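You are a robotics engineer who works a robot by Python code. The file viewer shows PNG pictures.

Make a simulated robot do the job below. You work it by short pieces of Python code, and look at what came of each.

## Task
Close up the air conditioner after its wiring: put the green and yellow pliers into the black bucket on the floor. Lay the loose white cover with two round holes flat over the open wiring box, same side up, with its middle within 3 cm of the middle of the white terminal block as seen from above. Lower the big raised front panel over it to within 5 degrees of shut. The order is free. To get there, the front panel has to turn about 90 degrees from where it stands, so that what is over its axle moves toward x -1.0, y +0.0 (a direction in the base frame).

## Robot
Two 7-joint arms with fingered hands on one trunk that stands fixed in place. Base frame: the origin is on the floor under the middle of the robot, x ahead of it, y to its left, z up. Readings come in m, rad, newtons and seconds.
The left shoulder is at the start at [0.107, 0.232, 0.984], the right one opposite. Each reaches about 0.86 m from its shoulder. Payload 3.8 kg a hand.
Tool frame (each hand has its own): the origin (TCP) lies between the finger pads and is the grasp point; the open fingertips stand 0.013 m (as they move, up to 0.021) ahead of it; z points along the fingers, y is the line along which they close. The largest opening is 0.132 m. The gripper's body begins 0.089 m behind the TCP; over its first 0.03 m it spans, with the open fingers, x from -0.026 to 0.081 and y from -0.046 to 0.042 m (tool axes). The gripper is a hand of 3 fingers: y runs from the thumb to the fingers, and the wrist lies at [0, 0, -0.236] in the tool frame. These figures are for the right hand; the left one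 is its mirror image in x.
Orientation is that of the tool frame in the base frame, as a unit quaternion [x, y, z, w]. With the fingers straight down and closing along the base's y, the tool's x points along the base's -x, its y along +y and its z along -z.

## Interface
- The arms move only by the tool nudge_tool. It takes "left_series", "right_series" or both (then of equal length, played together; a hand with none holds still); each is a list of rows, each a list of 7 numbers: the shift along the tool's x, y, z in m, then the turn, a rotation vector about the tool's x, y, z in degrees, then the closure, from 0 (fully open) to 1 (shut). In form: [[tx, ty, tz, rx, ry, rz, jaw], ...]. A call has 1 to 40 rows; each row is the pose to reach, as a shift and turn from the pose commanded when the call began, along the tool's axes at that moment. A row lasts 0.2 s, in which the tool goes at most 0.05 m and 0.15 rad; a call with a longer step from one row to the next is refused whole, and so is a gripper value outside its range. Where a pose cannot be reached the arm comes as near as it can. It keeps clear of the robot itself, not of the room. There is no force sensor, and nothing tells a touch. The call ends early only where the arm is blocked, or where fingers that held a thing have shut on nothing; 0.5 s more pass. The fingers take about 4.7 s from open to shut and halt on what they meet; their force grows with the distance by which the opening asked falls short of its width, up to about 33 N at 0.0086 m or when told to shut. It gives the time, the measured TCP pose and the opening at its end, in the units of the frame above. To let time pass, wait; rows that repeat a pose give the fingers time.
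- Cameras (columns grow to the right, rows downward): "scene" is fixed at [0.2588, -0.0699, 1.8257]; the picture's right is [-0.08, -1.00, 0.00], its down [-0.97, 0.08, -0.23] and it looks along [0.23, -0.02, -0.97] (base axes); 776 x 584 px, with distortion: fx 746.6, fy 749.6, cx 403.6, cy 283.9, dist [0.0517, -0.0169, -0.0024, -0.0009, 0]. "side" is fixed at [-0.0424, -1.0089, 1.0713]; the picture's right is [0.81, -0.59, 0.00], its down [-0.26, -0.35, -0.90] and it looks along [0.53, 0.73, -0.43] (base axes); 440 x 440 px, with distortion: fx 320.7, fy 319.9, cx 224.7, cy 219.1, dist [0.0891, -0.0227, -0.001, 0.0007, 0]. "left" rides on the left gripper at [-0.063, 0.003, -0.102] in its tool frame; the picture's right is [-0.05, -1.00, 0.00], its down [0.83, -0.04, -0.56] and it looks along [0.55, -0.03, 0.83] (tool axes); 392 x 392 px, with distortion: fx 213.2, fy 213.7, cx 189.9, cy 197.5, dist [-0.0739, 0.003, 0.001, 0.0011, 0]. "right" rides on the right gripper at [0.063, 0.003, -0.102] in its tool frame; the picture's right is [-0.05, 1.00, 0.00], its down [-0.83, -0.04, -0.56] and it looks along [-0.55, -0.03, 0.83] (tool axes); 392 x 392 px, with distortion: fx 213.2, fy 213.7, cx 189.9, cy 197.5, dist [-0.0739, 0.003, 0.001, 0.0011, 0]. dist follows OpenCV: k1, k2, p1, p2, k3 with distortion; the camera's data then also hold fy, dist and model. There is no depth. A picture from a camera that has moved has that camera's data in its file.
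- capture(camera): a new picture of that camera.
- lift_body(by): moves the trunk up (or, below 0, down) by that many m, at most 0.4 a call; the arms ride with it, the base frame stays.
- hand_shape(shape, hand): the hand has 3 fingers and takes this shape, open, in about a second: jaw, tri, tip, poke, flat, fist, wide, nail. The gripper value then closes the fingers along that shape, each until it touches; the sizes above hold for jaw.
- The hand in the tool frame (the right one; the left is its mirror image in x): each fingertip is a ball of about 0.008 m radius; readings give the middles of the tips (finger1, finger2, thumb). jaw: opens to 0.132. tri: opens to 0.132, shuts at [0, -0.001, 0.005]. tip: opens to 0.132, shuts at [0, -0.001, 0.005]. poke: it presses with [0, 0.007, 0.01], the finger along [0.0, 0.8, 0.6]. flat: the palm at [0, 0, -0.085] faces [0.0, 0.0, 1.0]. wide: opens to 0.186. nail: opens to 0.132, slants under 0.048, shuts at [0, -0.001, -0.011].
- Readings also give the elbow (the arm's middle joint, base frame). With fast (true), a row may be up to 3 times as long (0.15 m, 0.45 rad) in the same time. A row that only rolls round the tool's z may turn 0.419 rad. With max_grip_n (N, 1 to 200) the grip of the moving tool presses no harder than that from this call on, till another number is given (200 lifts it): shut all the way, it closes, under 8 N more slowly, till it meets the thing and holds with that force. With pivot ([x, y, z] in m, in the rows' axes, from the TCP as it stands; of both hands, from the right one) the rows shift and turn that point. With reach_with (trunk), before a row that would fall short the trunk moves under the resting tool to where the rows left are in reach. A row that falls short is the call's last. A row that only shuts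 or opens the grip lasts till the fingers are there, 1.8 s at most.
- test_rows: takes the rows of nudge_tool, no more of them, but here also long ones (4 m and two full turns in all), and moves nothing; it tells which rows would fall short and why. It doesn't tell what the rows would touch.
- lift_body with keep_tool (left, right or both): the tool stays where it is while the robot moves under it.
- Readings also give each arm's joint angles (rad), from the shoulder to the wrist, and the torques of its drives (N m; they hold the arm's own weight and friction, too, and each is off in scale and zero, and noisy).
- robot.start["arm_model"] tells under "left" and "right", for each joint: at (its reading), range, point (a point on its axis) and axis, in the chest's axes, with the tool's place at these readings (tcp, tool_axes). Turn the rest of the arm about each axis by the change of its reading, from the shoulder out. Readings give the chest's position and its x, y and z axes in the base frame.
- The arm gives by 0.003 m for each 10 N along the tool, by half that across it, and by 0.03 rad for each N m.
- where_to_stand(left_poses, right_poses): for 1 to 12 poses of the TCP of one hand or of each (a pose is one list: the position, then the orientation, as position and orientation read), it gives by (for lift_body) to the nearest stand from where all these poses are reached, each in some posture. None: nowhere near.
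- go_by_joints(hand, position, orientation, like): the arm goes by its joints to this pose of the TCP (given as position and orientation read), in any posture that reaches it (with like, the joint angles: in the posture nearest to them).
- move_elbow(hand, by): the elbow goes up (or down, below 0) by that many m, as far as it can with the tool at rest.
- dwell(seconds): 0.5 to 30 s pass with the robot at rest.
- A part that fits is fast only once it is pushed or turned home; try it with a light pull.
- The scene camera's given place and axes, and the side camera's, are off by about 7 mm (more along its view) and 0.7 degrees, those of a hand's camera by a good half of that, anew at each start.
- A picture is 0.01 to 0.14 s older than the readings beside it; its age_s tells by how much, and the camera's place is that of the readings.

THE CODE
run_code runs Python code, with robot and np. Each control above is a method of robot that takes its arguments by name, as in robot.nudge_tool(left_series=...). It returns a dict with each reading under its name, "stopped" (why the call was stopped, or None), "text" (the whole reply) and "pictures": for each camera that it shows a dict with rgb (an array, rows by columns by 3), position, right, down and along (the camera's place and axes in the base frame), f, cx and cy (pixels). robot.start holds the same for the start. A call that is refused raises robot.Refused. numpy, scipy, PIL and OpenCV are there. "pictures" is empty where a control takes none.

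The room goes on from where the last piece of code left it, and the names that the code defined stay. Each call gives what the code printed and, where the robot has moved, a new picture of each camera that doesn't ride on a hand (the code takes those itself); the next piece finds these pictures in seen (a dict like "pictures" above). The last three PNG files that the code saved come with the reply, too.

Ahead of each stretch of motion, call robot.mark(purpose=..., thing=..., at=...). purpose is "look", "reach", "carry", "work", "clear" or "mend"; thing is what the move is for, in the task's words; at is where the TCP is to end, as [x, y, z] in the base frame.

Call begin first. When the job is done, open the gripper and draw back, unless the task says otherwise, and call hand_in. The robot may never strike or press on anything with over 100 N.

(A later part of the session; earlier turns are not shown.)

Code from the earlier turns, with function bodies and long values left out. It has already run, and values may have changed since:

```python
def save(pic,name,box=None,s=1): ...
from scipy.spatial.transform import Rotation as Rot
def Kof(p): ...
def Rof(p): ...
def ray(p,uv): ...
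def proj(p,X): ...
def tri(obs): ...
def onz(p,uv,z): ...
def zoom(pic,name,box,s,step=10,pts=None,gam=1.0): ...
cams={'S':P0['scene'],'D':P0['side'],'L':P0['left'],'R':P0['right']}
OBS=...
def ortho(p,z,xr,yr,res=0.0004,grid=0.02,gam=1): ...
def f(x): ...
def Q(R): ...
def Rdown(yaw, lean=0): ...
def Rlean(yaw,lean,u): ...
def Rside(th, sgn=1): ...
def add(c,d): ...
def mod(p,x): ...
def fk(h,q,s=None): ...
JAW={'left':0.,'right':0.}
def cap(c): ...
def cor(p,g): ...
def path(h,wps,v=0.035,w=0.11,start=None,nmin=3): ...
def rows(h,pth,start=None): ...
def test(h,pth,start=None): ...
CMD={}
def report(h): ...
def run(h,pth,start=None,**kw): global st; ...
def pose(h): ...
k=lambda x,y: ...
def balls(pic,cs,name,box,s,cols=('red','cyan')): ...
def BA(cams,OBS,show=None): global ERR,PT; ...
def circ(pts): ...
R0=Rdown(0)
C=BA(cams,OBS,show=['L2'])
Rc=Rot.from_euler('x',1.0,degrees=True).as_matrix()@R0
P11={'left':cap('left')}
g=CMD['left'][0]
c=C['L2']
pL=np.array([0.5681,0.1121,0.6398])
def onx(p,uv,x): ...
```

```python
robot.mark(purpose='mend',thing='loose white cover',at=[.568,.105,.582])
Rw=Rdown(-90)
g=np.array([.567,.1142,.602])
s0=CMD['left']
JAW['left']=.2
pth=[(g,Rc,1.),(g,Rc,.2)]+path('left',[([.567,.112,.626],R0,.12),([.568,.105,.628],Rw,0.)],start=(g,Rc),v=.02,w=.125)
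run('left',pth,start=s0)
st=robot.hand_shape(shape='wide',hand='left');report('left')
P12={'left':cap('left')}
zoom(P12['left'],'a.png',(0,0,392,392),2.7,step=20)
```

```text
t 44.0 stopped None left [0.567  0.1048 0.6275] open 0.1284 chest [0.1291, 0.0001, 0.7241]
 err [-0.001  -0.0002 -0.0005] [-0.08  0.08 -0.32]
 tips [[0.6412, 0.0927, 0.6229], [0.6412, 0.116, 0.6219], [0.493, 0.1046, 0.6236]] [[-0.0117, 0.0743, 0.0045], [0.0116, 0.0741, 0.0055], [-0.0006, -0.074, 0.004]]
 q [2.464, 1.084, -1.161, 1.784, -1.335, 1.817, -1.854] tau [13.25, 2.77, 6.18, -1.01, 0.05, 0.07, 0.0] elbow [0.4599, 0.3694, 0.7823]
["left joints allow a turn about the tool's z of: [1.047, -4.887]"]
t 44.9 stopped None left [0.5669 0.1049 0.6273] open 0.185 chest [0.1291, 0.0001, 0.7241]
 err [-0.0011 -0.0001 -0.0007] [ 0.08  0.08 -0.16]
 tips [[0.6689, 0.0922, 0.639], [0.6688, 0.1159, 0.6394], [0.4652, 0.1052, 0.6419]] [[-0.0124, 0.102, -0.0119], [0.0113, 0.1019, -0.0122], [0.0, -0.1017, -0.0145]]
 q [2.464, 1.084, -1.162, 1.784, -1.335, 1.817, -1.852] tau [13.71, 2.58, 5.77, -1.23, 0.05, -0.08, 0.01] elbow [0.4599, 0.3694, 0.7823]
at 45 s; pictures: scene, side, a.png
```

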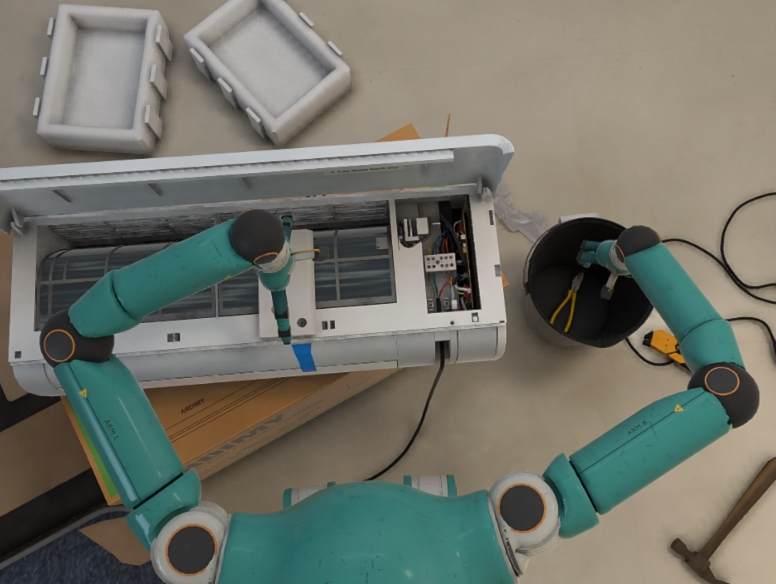

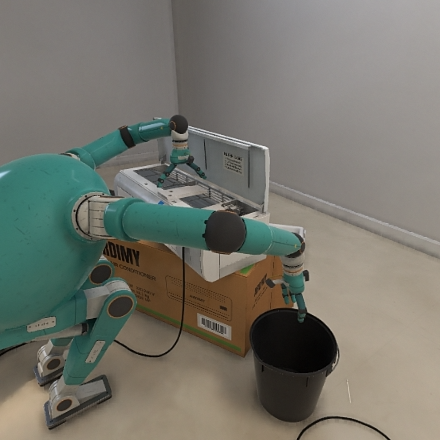

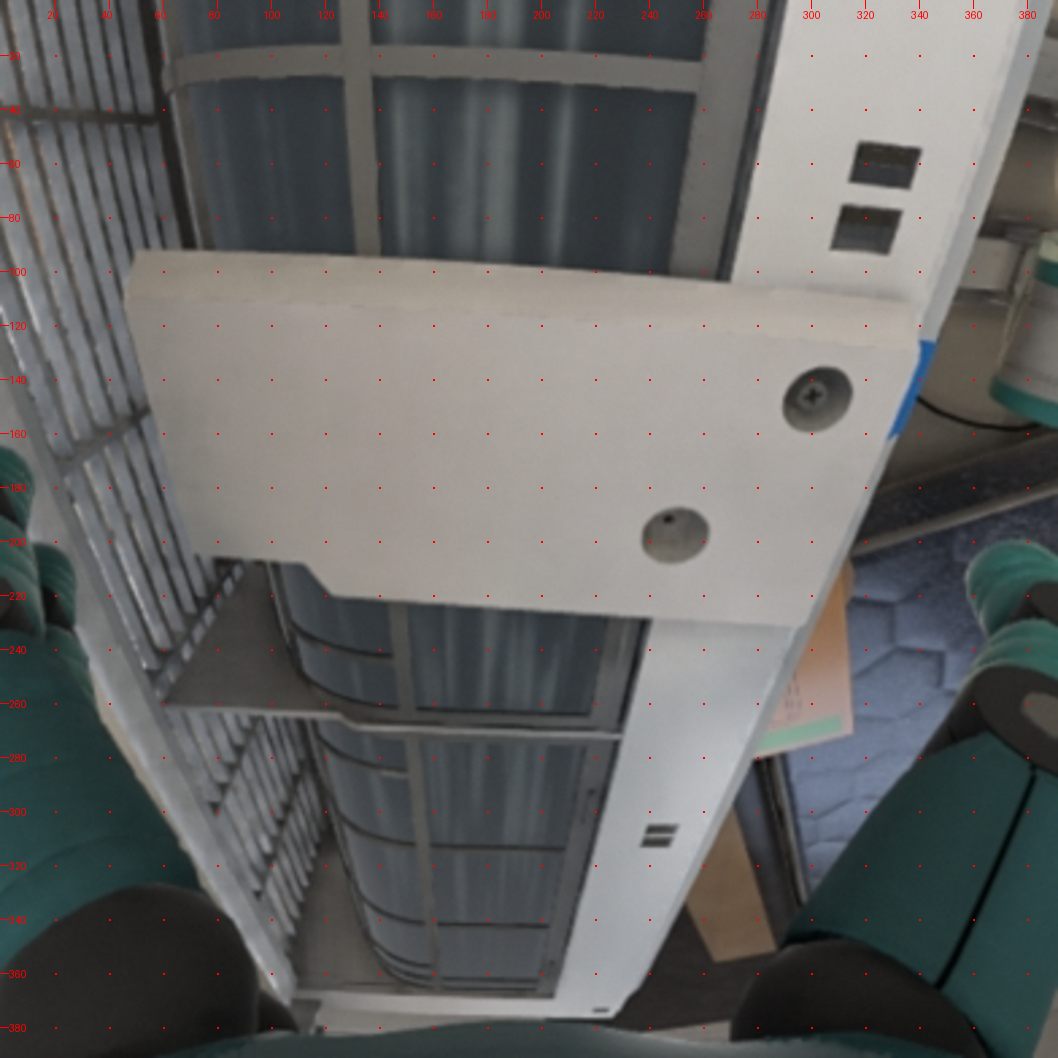

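```python
P12['scene']=seen['scene'];P12['side']=seen['side']
cams['L3']=P12['left'];cams['L4']=P11['left']
add('L3',{'clipL':k(866.5,229.5),'clipR':k(885,165.5),'ribx':k(357,60),'clip3':k(659,835.5),'tapeR':k(936,342)})
del OBS['tapeR']['L3']
add('L4',{'hole1':k(597,738.5),'hole2':k(446,664),'cov_nl':k(349,774),'cov_nr_top':k(636,784),'cov_notch':k(260,226),'cov_notch2':k(324,177),'clipL':k(729.5,722.5),'clipR':k(771,723),'ribx':k(974,353)})
C=BA(cams,OBS,show=['L3','L4'])
ortho(C['L3'],0.599,(0.45,0.69),(0.02,0.2),res=0.0002,grid=0.01,gam=1.5).save('a.png')
ortho(cor(P12['scene'],'S'),0.599,(0.45,0.69),(0.02,0.2),res=0.0002,grid=0.01,gam=1.5).save('b.png')
p,R=pose('left')
balls([P12['left'],C['L3']],np.array([[.012,.102,-.012],[-.012,.102,-.012],[0,-.102,-.014]])@R.T+p,'c.png',(0,150,392,260),4)
```

```text
S [-0.0073 -0.0017  0.0004] [-0.3   0.23  0.02]
D [-0.0002  0.0015  0.0026] [-0.06  0.42 -0.44]
L [ 0.0002 -0.0023  0.0004] [ 0.06 -0.22  0.15]
R [0.0054 0.0027 0.004 ] [ 0.02  0.28 -0.1 ]
clipL [0.4921 0.048  0.5889] 0.7
clipR [0.4922 0.035  0.5889] 0.7
hole1 [0.4978 0.0898 0.5996] 0.3
hole2 [0.5234 0.1307 0.5982] 0.4
cov_nl [0.4776 0.1598 0.6001] 1.0
cov_notch [0.6203 0.1603 0.5948] 1.0
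cov_notch2 [0.6276 0.1486 0.5953] 0.8
clip3 [0.4915 0.2975 0.5893] 0.6
cov_nr_top [0.4774 0.0757 0.6   ] 0.6
ribx [0.6034 0.0228 0.586 ] 0.6
at 45 s; pictures: a.png, b.png, c.png
```

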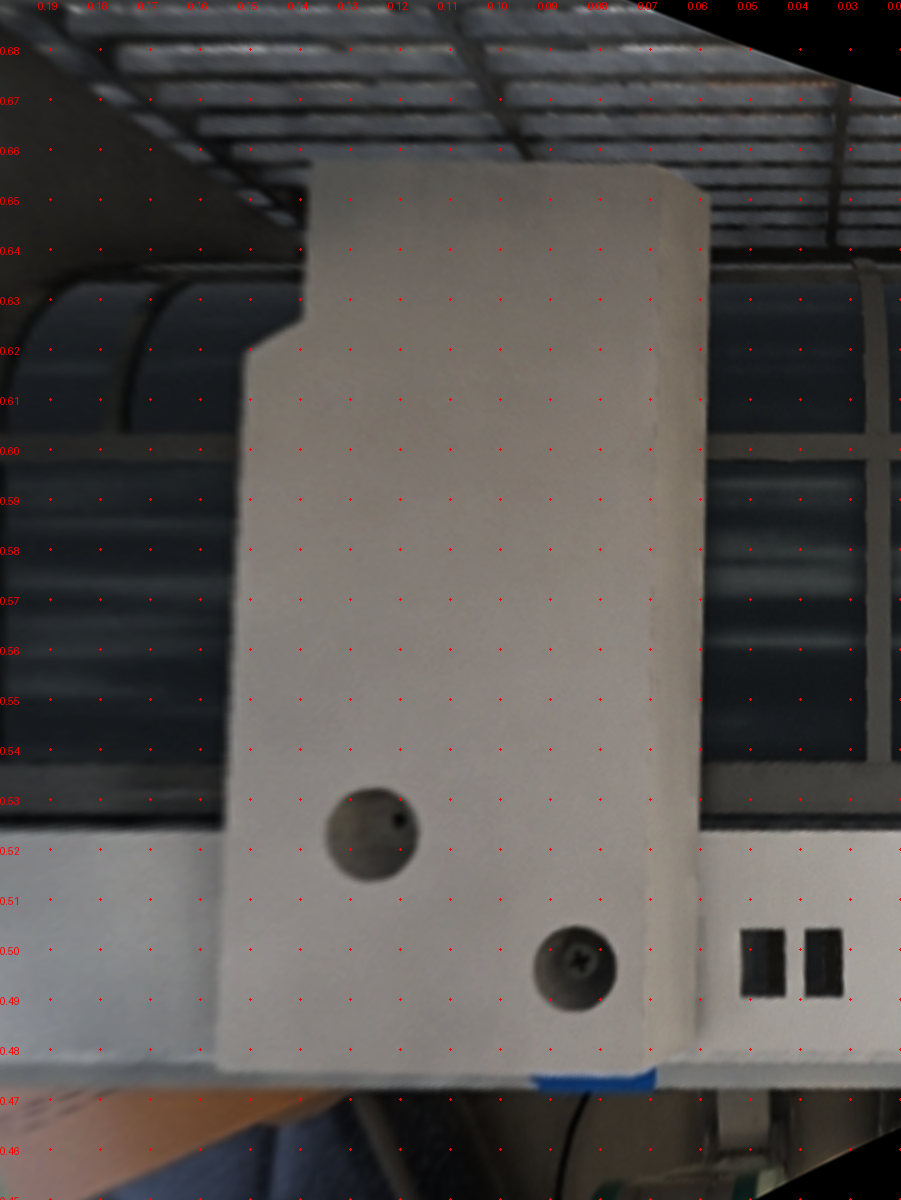

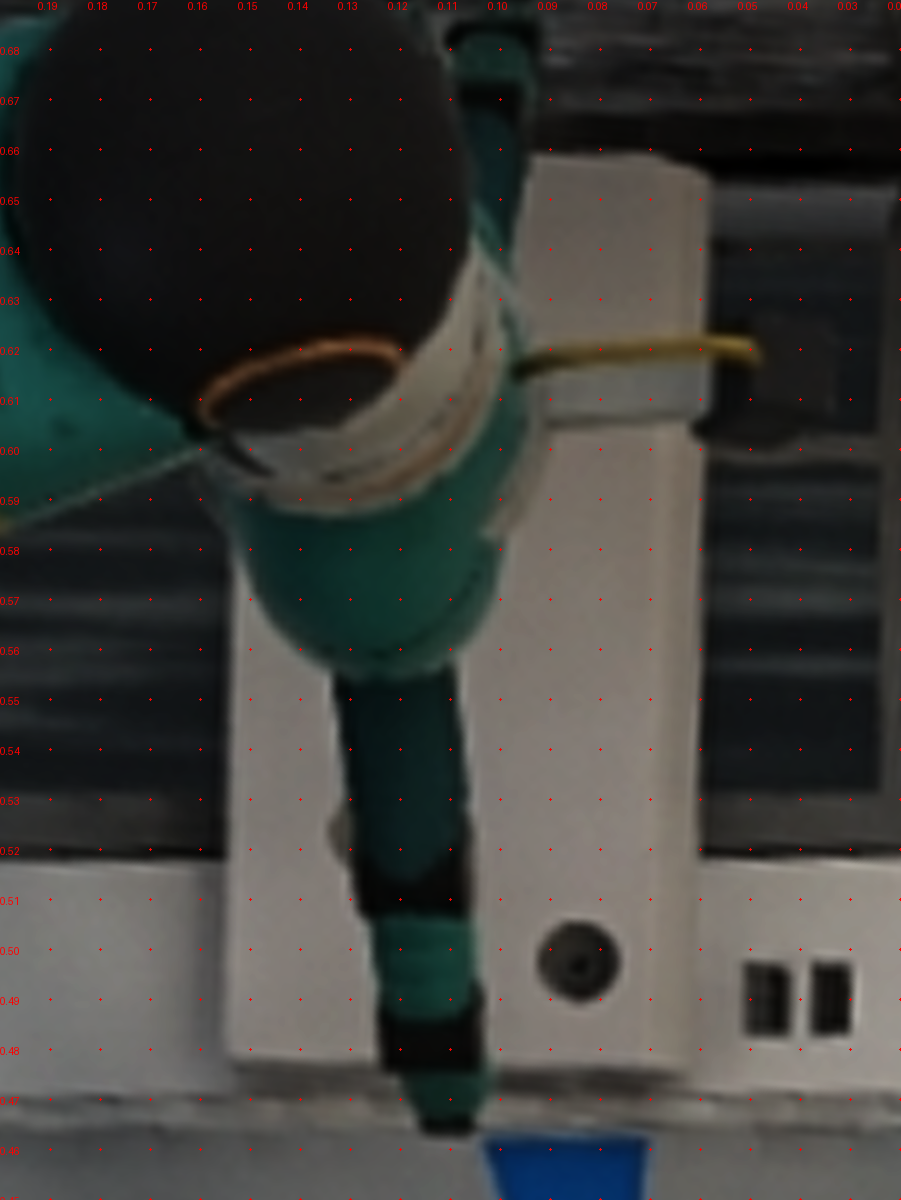

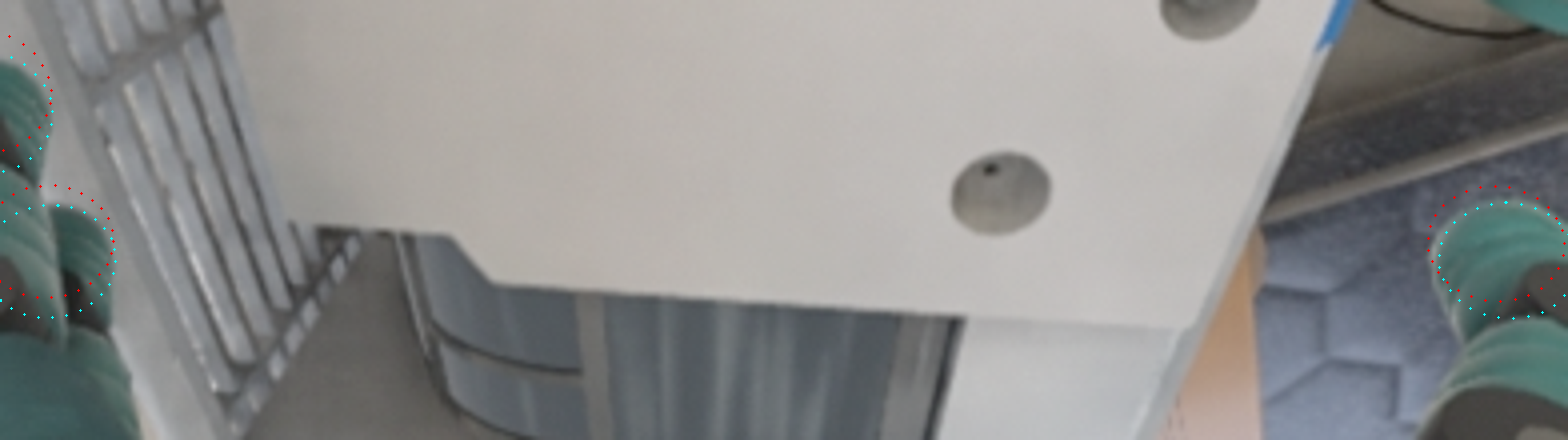

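```python
def wp(F,pitch,yaw=-90.7):
    R=Rot.from_euler('y',pitch,degrees=True).as_matrix()@Rdown(yaw)
    return np.array(F)-R@[0,.102,-.012],R
JAW['left']=0.
seq=[([.670,.1045,.632],1),([.6715,.1048,.618],2.5),([.672,.1048,.604],4),([.672,.1048,.594],4.5),([.6715,.1048,.590],4.5),([.669,.1048,.5898],4.5),([.667,.1048,.5898],4.3),([.667,.1048,.5898],3.2),([.667,.1048,.5898],2.1),([.667,.1048,.5898],1.3)]
pth=[(*wp(F,a),0.) for F,a in seq]
robot.mark(purpose='reach',thing='loose white cover',at=pth[-1][0].tolist())
run('left',pth)
P13={'left':cap('left')}
zoom(P13['left'],'a.png',(0,0,392,392),2.7,step=20)
```

```text
t 47.2 stopped None left [0.5655 0.1043 0.581 ] open 0.1858 chest [0.129, -0.0, 0.7242]
 err [ 0.0007 -0.0017  0.0009] [ 0.01 -0.   -0.11]
 tips [[0.6671, 0.0915, 0.5918], [0.6684, 0.1144, 0.5915], [0.4639, 0.106, 0.5995]] [[-0.0114, 0.1015, -0.0131], [0.0116, 0.1025, -0.0128], [0.0003, -0.102, -0.0162]]
 q [2.374, 1.089, -1.18, 1.829, -1.391, 1.756, -1.857] tau [13.95, 2.73, 5.89, -0.98, -0.03, -0.05, 0.01] elbow [0.4646, 0.3779, 0.7616]
["left joints allow a turn about the tool's z of: [1.047, -4.887]"]
at 47 s; pictures: scene, side, a.png
```

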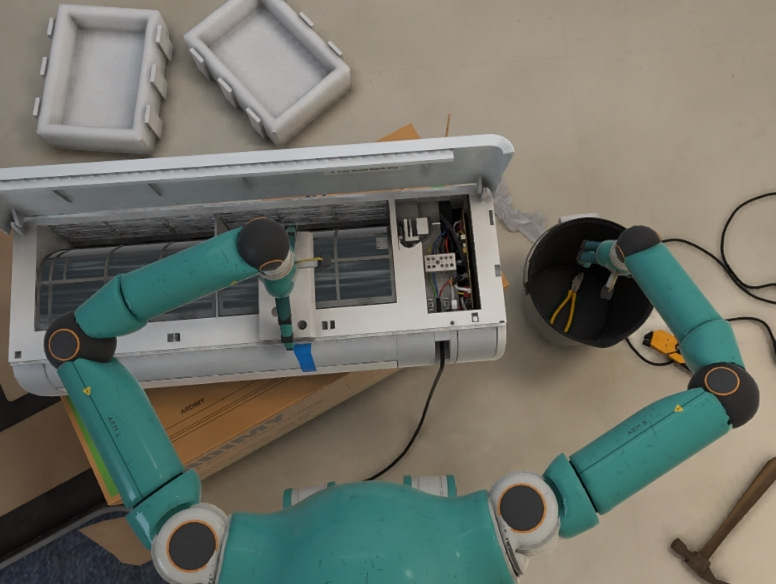

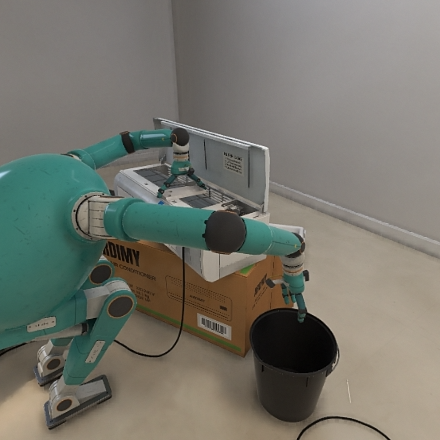

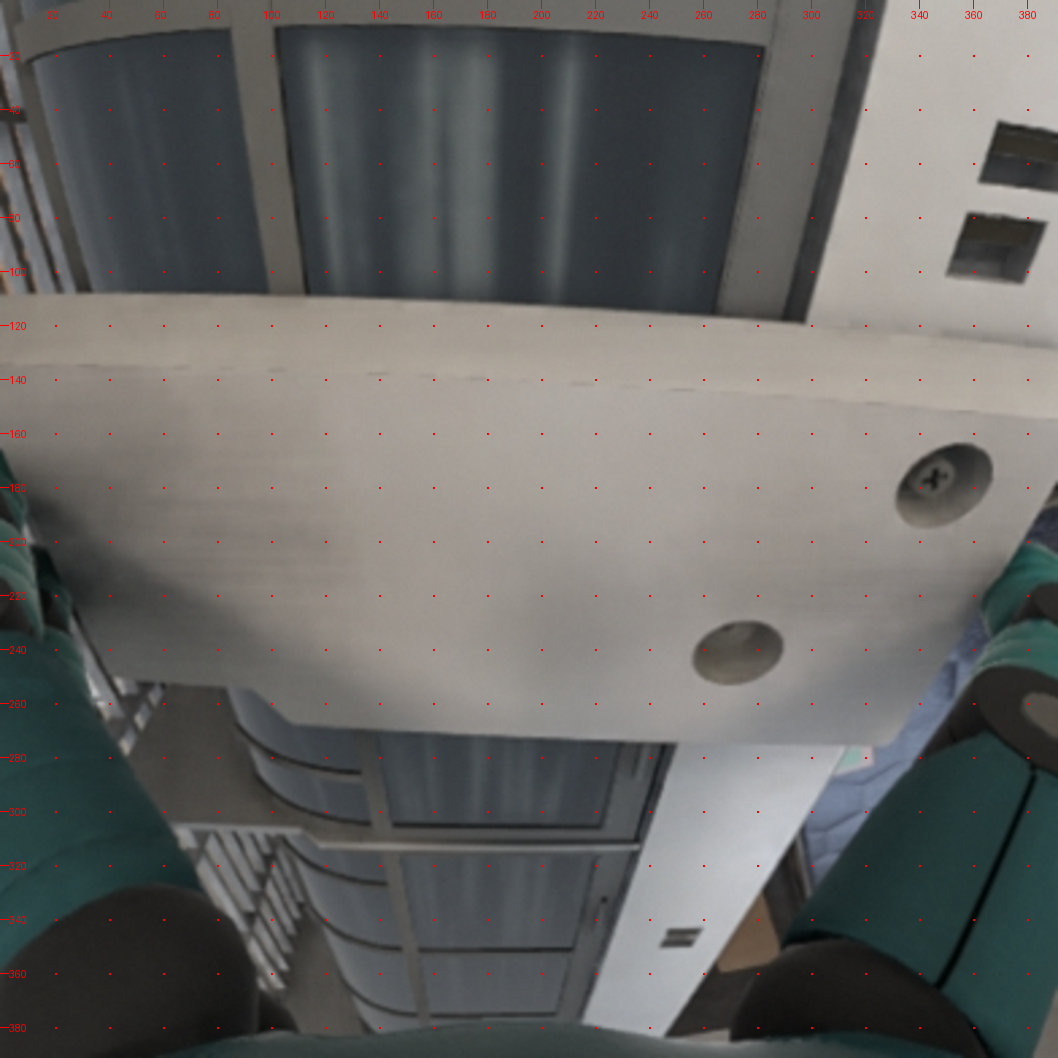

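```python
g,Rg=CMD['left'];g=g+[0,0,-.0025]
run('left',[(g,Rg,0.),(g,Rg,0.),(g,Rg,1.)],start=CMD['left'],max_grip_n=12)
a=cap('left');zoom(a,'a.png',(0,0,392,392),2.2,step=20)
robot.mark(purpose='carry',thing='loose white cover',at=[.578,-.172,.585])
run('left',[(g+[0,0,z],Rg,1.) for z in[.003,.008,.015,.022]],start=CMD['left'])
P14={'left':cap('left')}
zoom(P14['left'],'b.png',(0,0,392,392),2.2,step=20)
```

```text
t 48.3 stopped None left [0.5652 0.1051 0.5796] open 0.1851 chest [0.1289, 0.0001, 0.7242]
 err [ 0.0004 -0.0009  0.002 ] [ 0.17 -0.33 -0.11]
 tips [[0.6667, 0.0922, 0.5909], [0.6681, 0.1152, 0.5907], [0.4635, 0.1068, 0.5975]] [[-0.0114, 0.1015, -0.0131], [0.0116, 0.1025, -0.0128], [0.0003, -0.102, -0.0162]]
 q [2.37, 1.089, -1.182, 1.834, -1.398, 1.751, -1.855] tau [12.06, 3.07, 4.58, -0.31, 0.09, -0.11, 0.03] elbow [0.4617, 0.3793, 0.7599]
["left joints allow a turn about the tool's z of: [1.047, -4.887]"]
t 49.8 stopped stopped in row 4 (left hand): the held thing left the tool; the commanded pose is now the measured one left [0.5655 0.1056 0.5998] open 0.1697 chest [0.1294, -0.0004, 0.7224]
 err [ 0.0007 -0.0004  0.0002] [ 0.09  0.08 -0.11]
 tips [[0.6578, 0.0926, 0.603], [0.6591, 0.1166, 0.6043], [0.4735, 0.1075, 0.6099]] [[-0.0117, 0.0924, -0.0054], [0.0123, 0.0933, -0.0067], [0.0006, -0.0922, -0.0079]]
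 q [2.431, 1.093, -1.196, 1.808, -1.349, 1.772, -1.864] tau [13.52, 2.01, 5.9, -0.84, 0.05, 0.0, -0.04] elbow [0.4607, 0.3753, 0.7732]
["left joints allow a turn about the tool's z of: [1.047, -4.887]", 'stopped in row 4 (left hand): the held thing left the tool; the commanded pose is now the measured one']
at 50 s; pictures: scene, side, a.png, b.png
```

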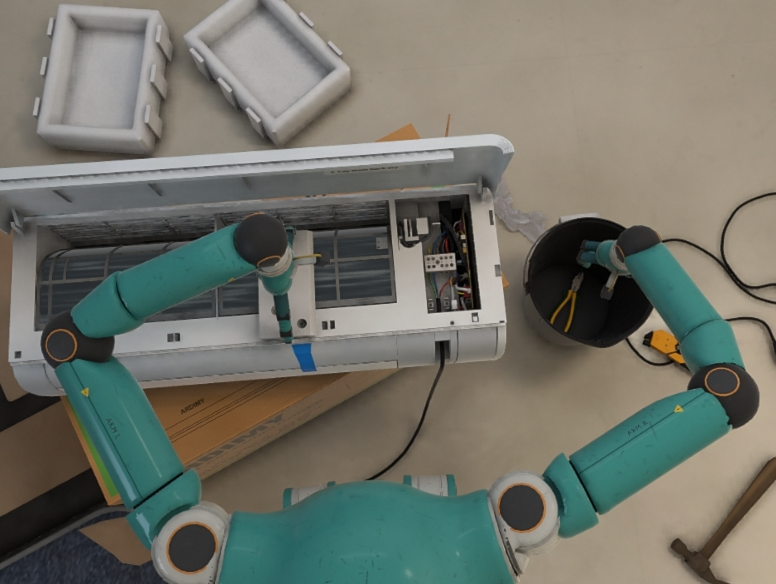

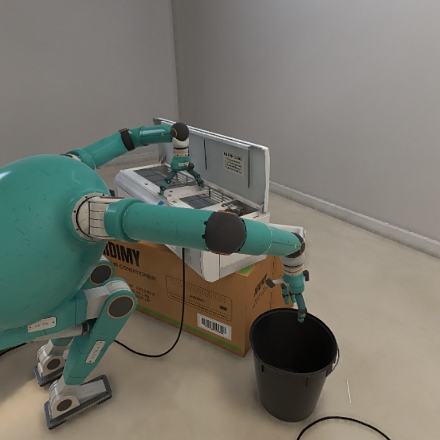

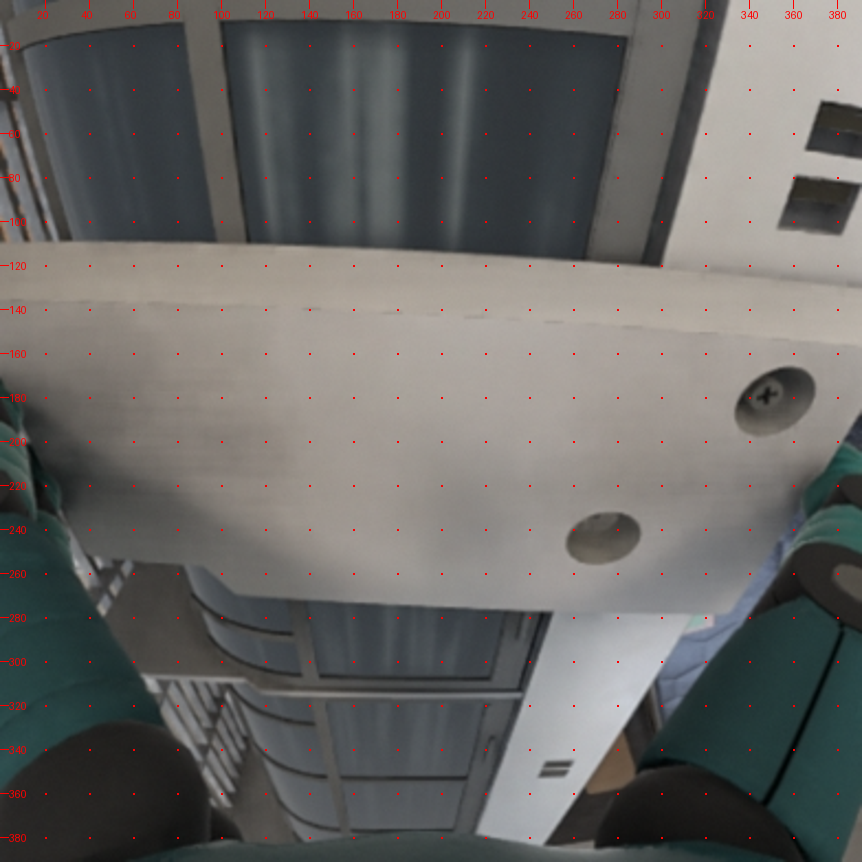

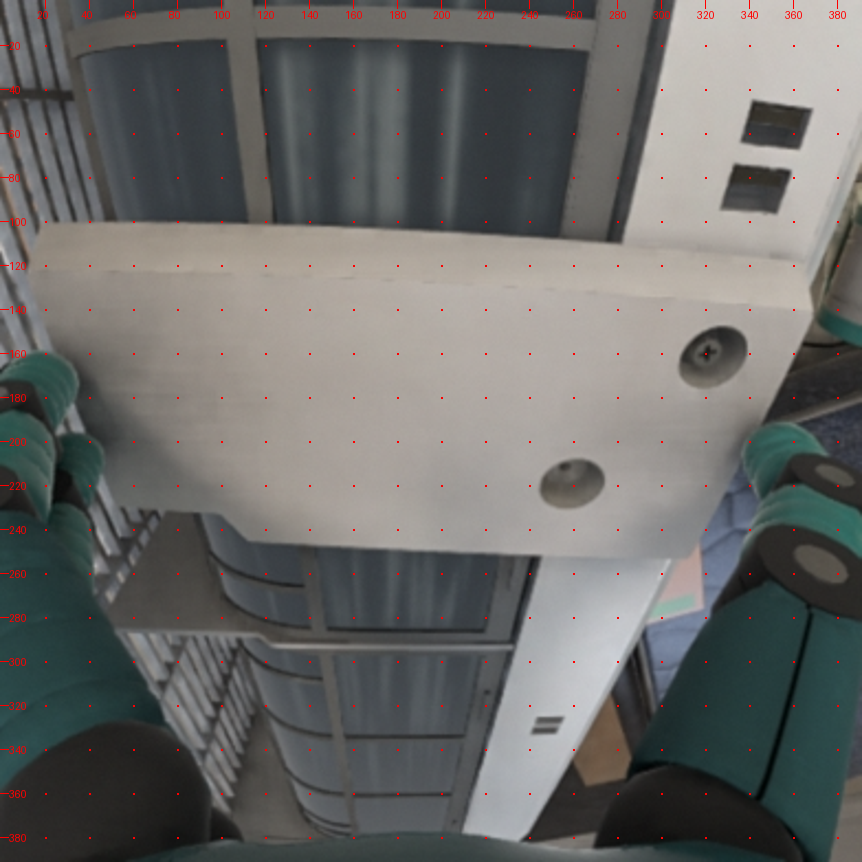

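```python
P14['scene']=seen['scene'];P14['side']=seen['side']
zoom(P14['side'],'a.png',(140,130,220,210),12,step=5)
zoom(P12['left'],'b.png',(332,185,392,300),8,gam=.6)
zoom(P12['left'],'c.png',(0,155,60,270),8,gam=.6)
def ony(p,uv,y):
    o,d=ray(p,uv);return o+d*(y-o[1])/d[1]
c=cor(P14['left'],'L');pL=pose('left')[0]
for n,uv,dy in [('th dip',(376,214),.0095),('th pip',(372.5,255),.011),('f dip',(0,177),.0215)]:
    print(n,(ony(c,uv,pL[1]-dy)-pL).round(4))
```

```text
th dip [-0.0866 -0.0095  0.0286]
th pip [-0.0638 -0.011   0.0541]
f dip [ 0.083  -0.0215  0.0217]
at 50 s; pictures: a.png, b.png, c.png
```

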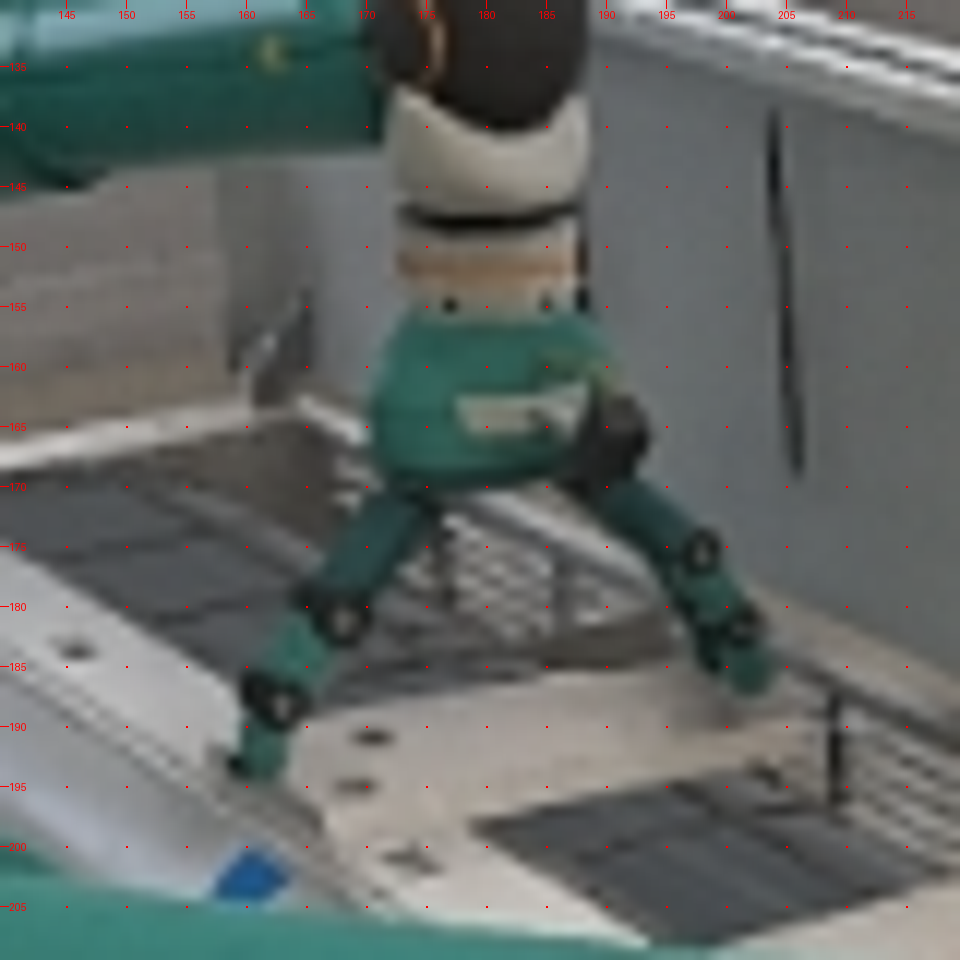

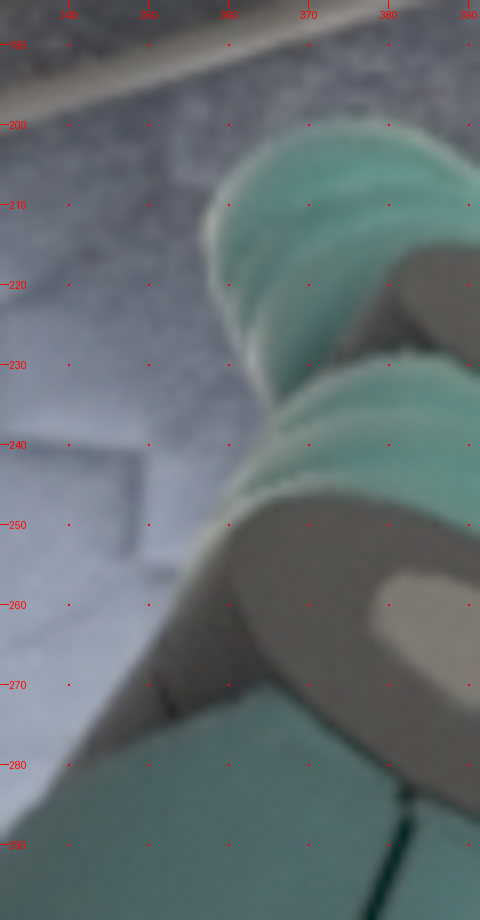

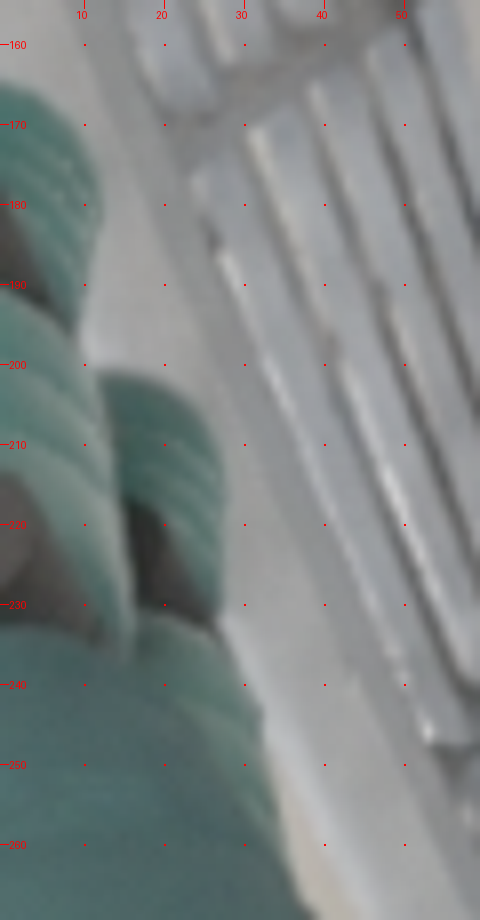

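```python
k2=lambda x,y:((x+.5)/2.2-.5,(y+.5)/2.2-.5)
print(onz(c,k2(713,358),.5995),onz(c,k2(572,483),.5985),onz(c,k2(692,558),.6002),onz(c,k2(812,310),.6002))
Rs=Rdown(-0.7)
robot.mark(purpose='mend',thing='loose white cover',at=[.496,.111,.6035])
JAW['left']=.09
run('left',path('left',[([.562,.1056,.618],Rdown(-88),.09),([.52,.109,.63],Rdown(-35),.35),([.496,.111,.622],Rs,.42)],v=.02,w=.125))
P15={'left':cap('left')}
zoom(P15['left'],'a.png',(0,0,392,392),2.2,step=20)
```

```text
[0.49392986 0.08409278 0.5995    ] [0.52031544 0.12415128 0.5985    ] [0.4733192  0.15408956 0.6002    ] [0.47400564 0.07056101 0.6002    ]
t 53.6 stopped None left [0.4957 0.1106 0.6222] open 0.1108 chest [0.1296, -0.0004, 0.722]
 err [-0.0003 -0.0004  0.0002] [-0.11  0.    0.13]
 tips [[0.5087, 0.1704, 0.6161], [0.4848, 0.1735, 0.6152], [0.4949, 0.0482, 0.6177]] [[-0.0124, 0.0599, 0.006], [0.0115, 0.0628, 0.0069], [0.0002, -0.0624, 0.0046]]
 q [2.578, 1.204, -1.271, 2.07, -1.208, 1.696, -0.113] tau [11.04, 1.7, 5.91, -2.06, 0.05, 0.03, -0.06] elbow [0.4399, 0.4026, 0.8102]
["left joints allow a turn about the tool's z of: [2.967, -3.142]"]
at 54 s; pictures: scene, side, a.png
```

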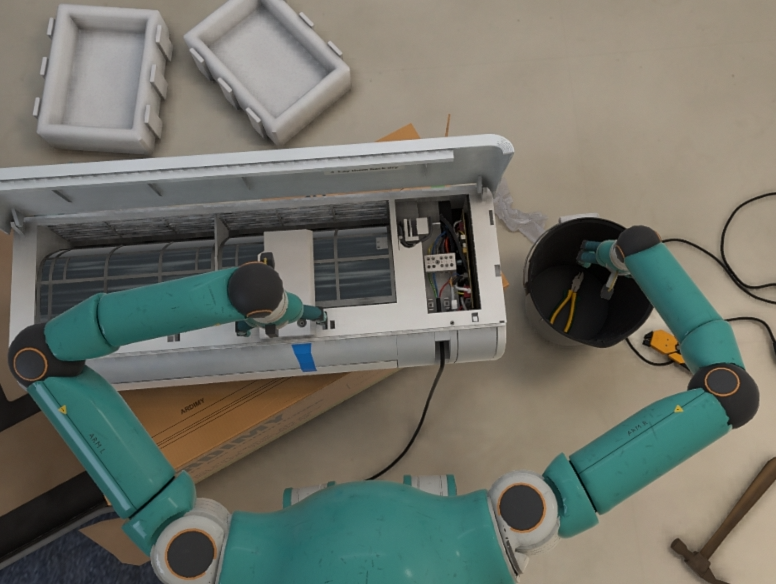

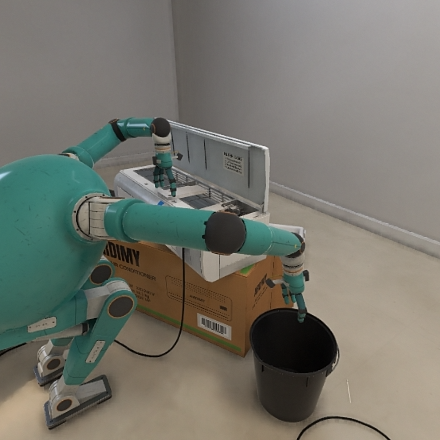

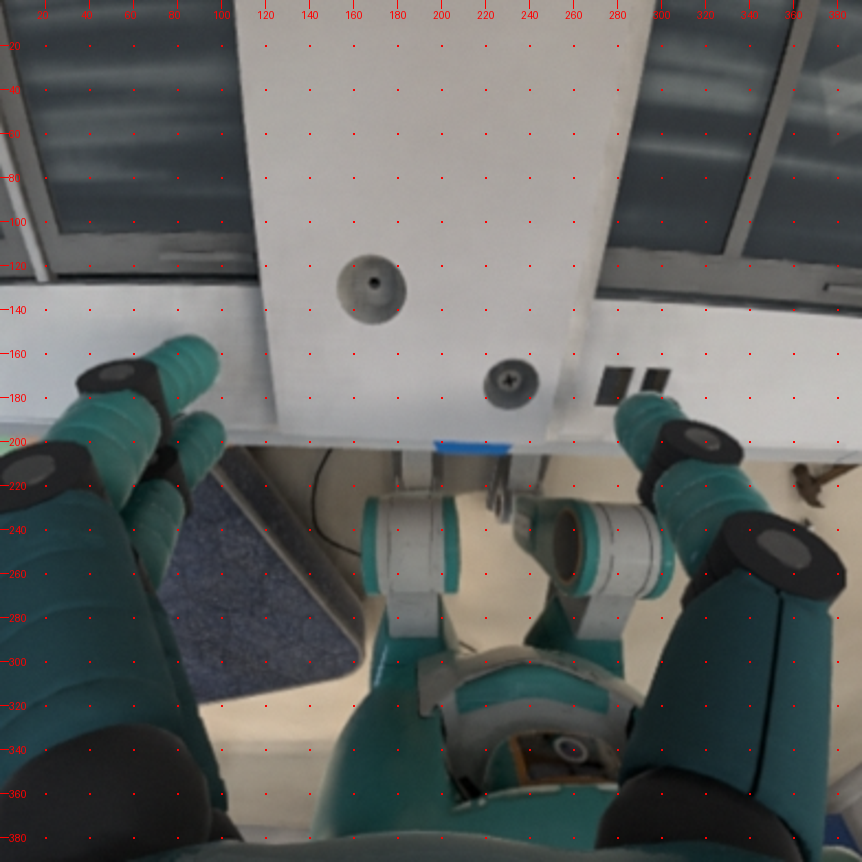

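```python
Rs=Rot.from_euler('x',.5,degrees=True).as_matrix()@Rdown(-1.)
g=np.array([.495,.111,.6045])
run('left',path('left',[(g,Rs,.45)],v=.012)+[(g,Rs,1.)],max_grip_n=8)
a=cap('left');zoom(a,'a.png',(0,0,392,392),2.2,step=20)
robot.mark(purpose='carry',thing='loose white cover',at=[.507,-.169,.6045])
Rs2=Rot.from_euler('z',4,degrees=True).as_matrix()@Rs
run('left',path('left',[([.484,.0,.6045],Rs2,1.)],v=.016,start=CMD['left']),start=CMD['left'])
P16={'left':cap('left')}
zoom(P16['left'],'b.png',(0,0,392,392),2.2,step=20)
```

```text
t 56.6 stopped None left [0.4956 0.1107 0.6042] open 0.0805 chest [0.1295, -0.0004, 0.722]
 err [ 0.0006 -0.0003 -0.0003] [-0.27 -0.23 -0.15]
 tips [[0.5085, 0.1586, 0.5997], [0.4845, 0.1582, 0.5987], [0.4948, 0.0586, 0.5991]] [[-0.0119, 0.0481, 0.0047], [0.0121, 0.0472, 0.0056], [-0.0002, -0.0521, 0.0049]]
 q [2.545, 1.203, -1.283, 2.094, -1.244, 1.676, -0.11] tau [11.28, 2.24, 5.26, -1.2, 0.05, 0.0, -0.05] elbow [0.4393, 0.4026, 0.8009]
["left joints allow a turn about the tool's z of: [2.967, -3.142]"]
t 58.9 stopped None left [ 0.4834 -0.0007  0.6051] open 0.0798 chest [0.1287, -0.0001, 0.7216]
 err [-0.0006 -0.0007  0.0006] [-0.03 -0.25 -0.02]
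 tips [[0.4933, 0.0467, 0.6005], [0.4689, 0.0459, 0.5998], [0.4869, -0.0516, 0.6003]] [[-0.0123, 0.0468, 0.005], [0.0121, 0.0472, 0.0056], [-0.0008, -0.051, 0.0044]]
 q [2.63, 0.857, -1.342, 1.923, -1.255, 1.63, 0.131] tau [12.2, 2.59, 5.98, -1.13, -0.03, -0.18, -0.01] elbow [0.4787, 0.2975, 0.8174]
["left joints allow a turn about the tool's z of: [3.142, -2.967]"]
at 59 s; pictures: scene, side, a.png, b.png
```

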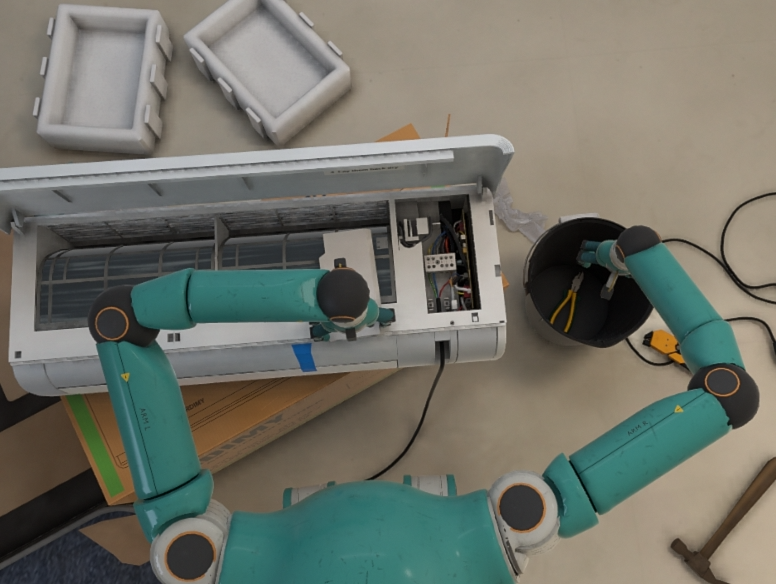

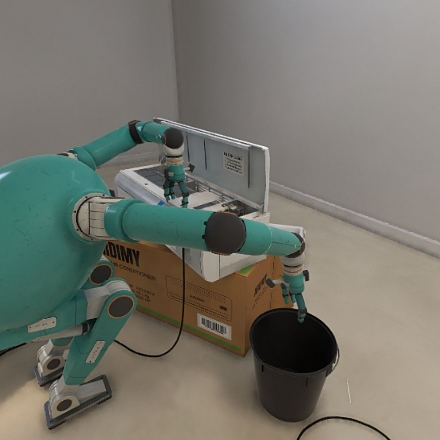

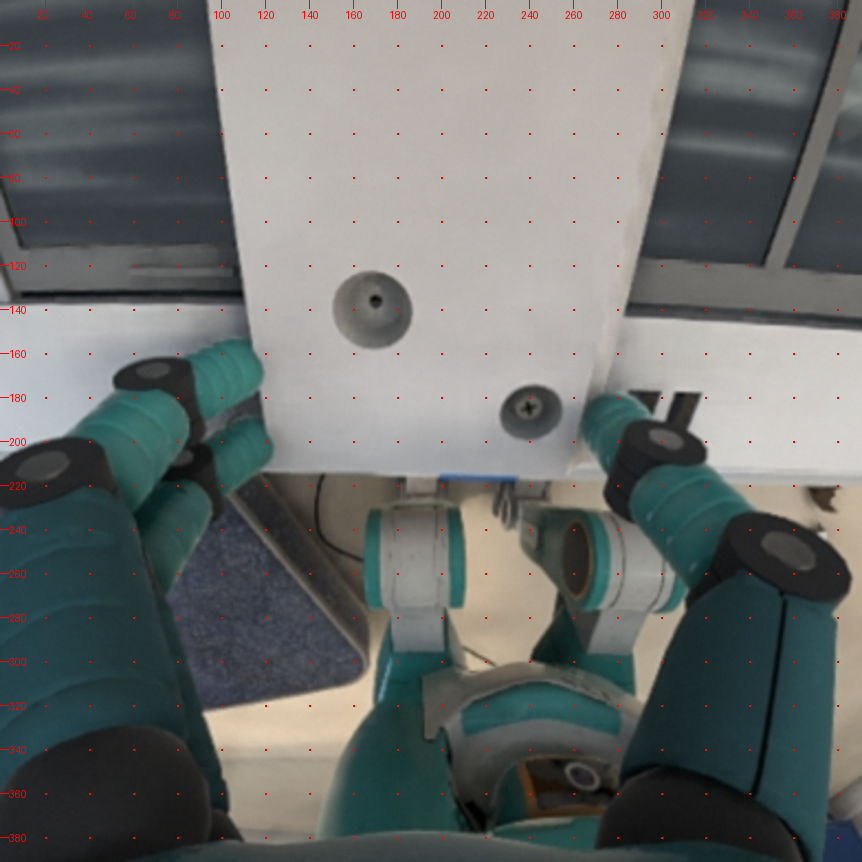

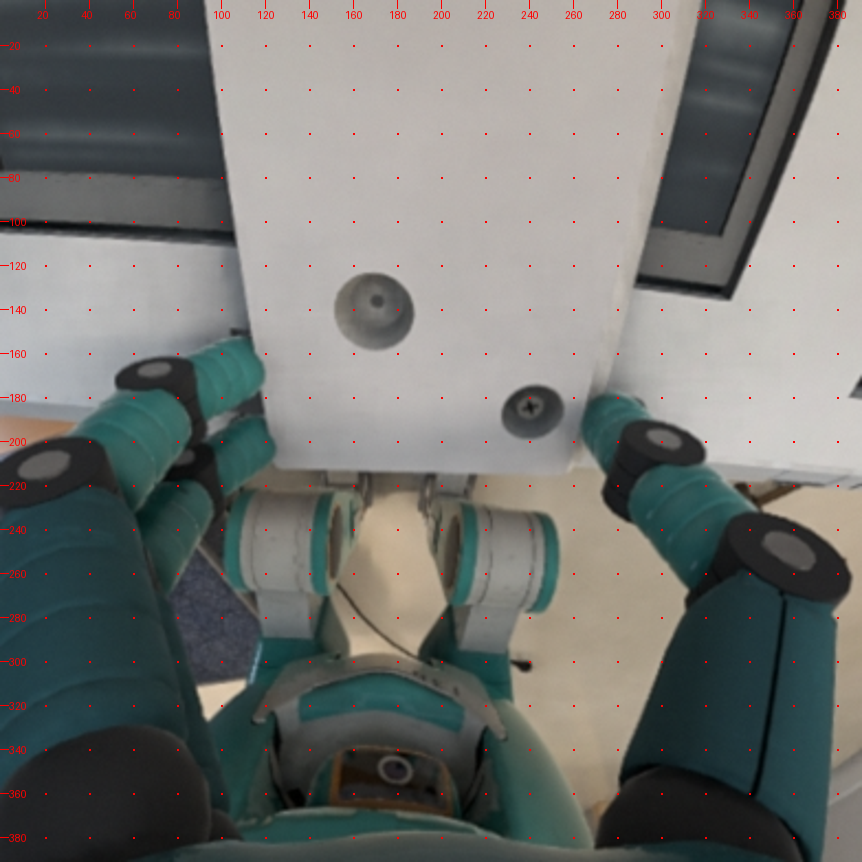

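```python
Rs3=Rot.from_euler('y',-2.5,degrees=True).as_matrix()@Rs2
run('left',path('left',[([.483,-.018,.6045],Rs3,1.),([.483,-.075,.6045],Rs3,1.)],v=.011,start=CMD['left']),start=CMD['left'])
P17={'left':cap('left')}
zoom(P17['left'],'a.png',(0,0,392,392),2.7,step=20)
```

```text
t 61.1 stopped None left [ 0.4843 -0.0745  0.6048] open 0.0793 chest [0.1287, -0.0001, 0.7216]
 err [0.0013 0.0005 0.0003] [-0.32  0.06  0.08]
 tips [[0.4943, -0.0271, 0.6004], [0.4699, -0.028, 0.5987], [0.488, -0.1254, 0.6004]] [[-0.0123, 0.0468, 0.005], [0.0121, 0.0472, 0.0056], [-0.0008, -0.051, 0.0044]]
 q [2.669, 0.63, -1.353, 1.749, -1.307, 1.625, 0.187] tau [12.72, 2.76, 5.53, -1.8, -0.08, -0.17, -0.07] elbow [0.4865, 0.2239, 0.8194]
["left joints allow a turn about the tool's z of: [3.142, -2.793]"]
at 61 s; pictures: scene, side, a.png
```

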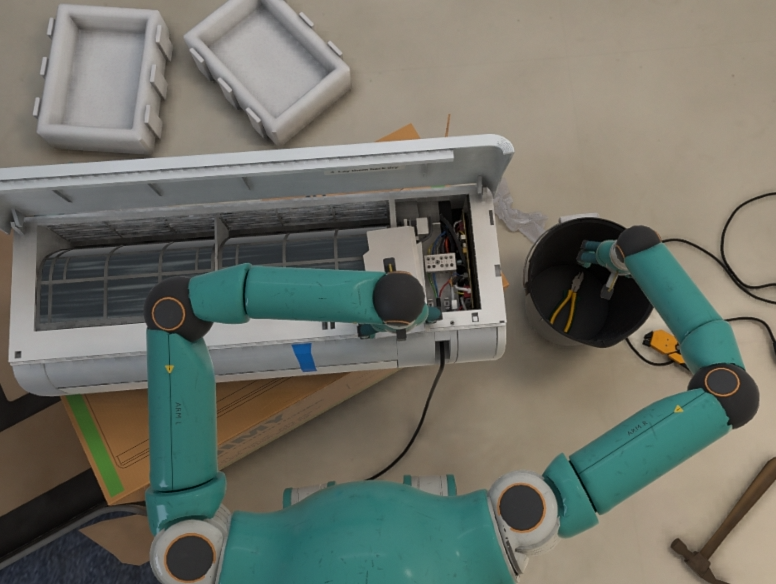

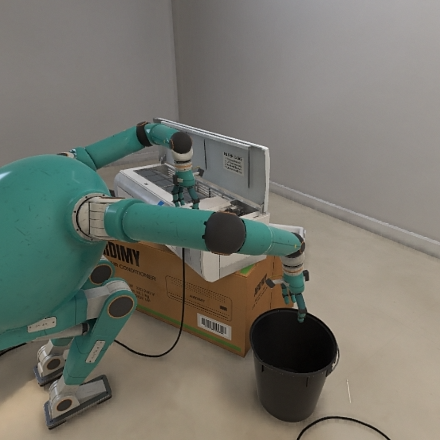

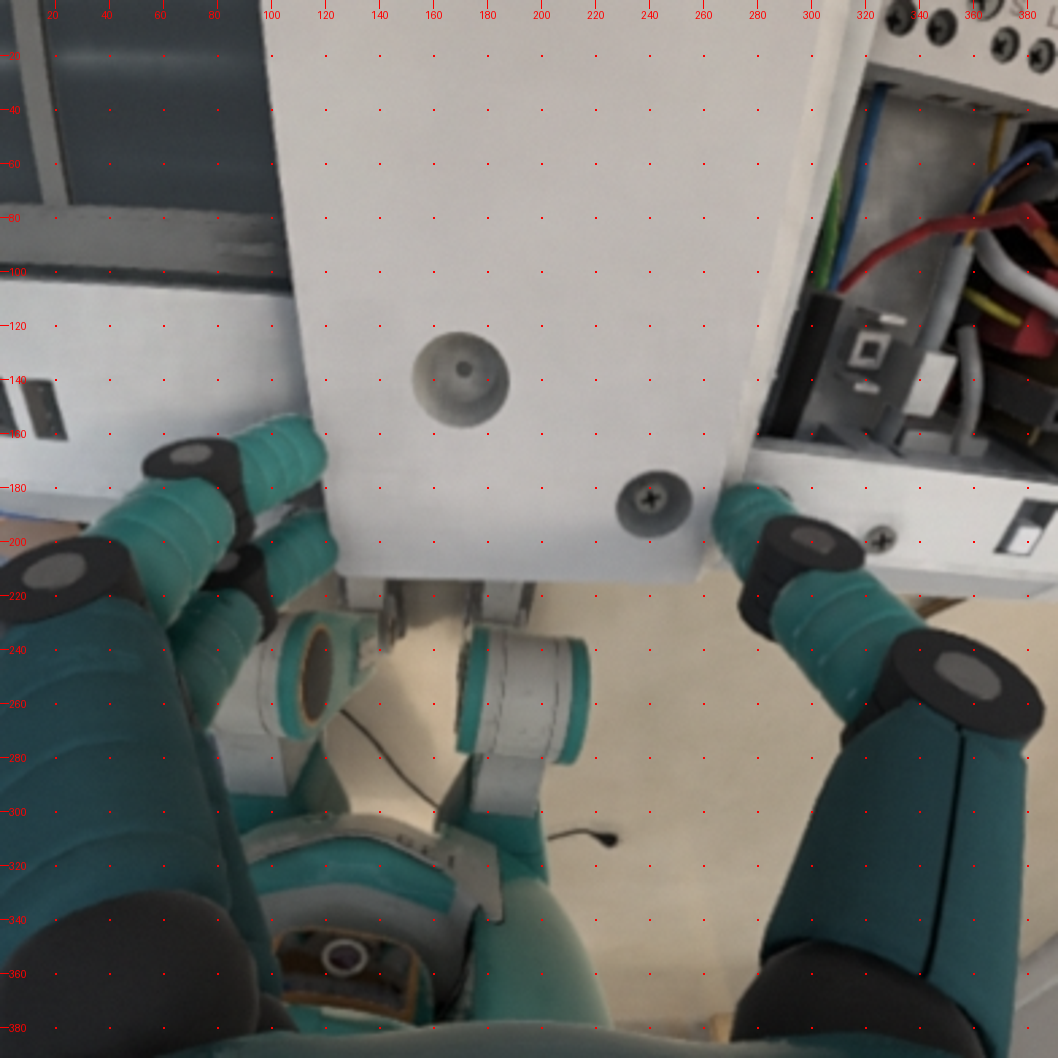

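```python
P17['scene']=seen['scene'];P17['side']=seen['side']
c=cor(P17['left'],'L')
print('screw',onz(c,k(881,540),.5895).round(4),PT['screw'].round(4))
for z in[.599,.601]:
    print(z,'h1',onz(c,k(653.5,504),z).round(4),'h2',onz(c,k(461,379),z).round(4),'nl',onz(c,k(340,578),z).round(4),'nr',onz(c,k(698,583),z).round(4),'left',onz(c,k(263,5),z).round(4),onz(c,k(291,280),z).round(4))
ortho(cor(P17['scene'],'S'),0.595,(0.45,0.72),(-0.27,0.0),res=0.00027,grid=0.01).save('a.png')
zoom(P17['side'],'b.png',(170,160,270,240),10,step=5)
print('tb',np.mean([onz(C['S'],uv,.5762) for uv in [(424,254.7),(454.3,252.3),(455.7,269),(425.3,271.3)]],0),PT['box_nl'],PT['box_nr'],PT['box_fr'])
```

```text
screw [ 0.4783 -0.1649  0.5895] [ 0.4794 -0.1658  0.5897]
0.599 h1 [ 0.487  -0.1026  0.599 ] h2 [ 0.5098 -0.0601  0.599 ] nl [ 0.4605 -0.0344  0.599 ] nr [ 0.4676 -0.1178  0.599 ] left [ 0.5652 -0.0266  0.599 ] [ 0.525  -0.0288  0.599 ]
0.601 h1 [ 0.488 -0.102  0.601] h2 [ 0.5104 -0.0602  0.601 ] nl [ 0.462 -0.035  0.601] nr [ 0.4689 -0.1168  0.601 ] left [ 0.5648 -0.0273  0.601 ] [ 0.5253 -0.0295  0.601 ]
tb [ 0.5889665  -0.15659589  0.5762    ] [ 0.49902333 -0.12659299  0.5891145 ] [ 0.49954984 -0.21671934  0.58940164] [ 0.70059333 -0.21571298  0.59103114]
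at 61 s; pictures: a.png, b.png
```

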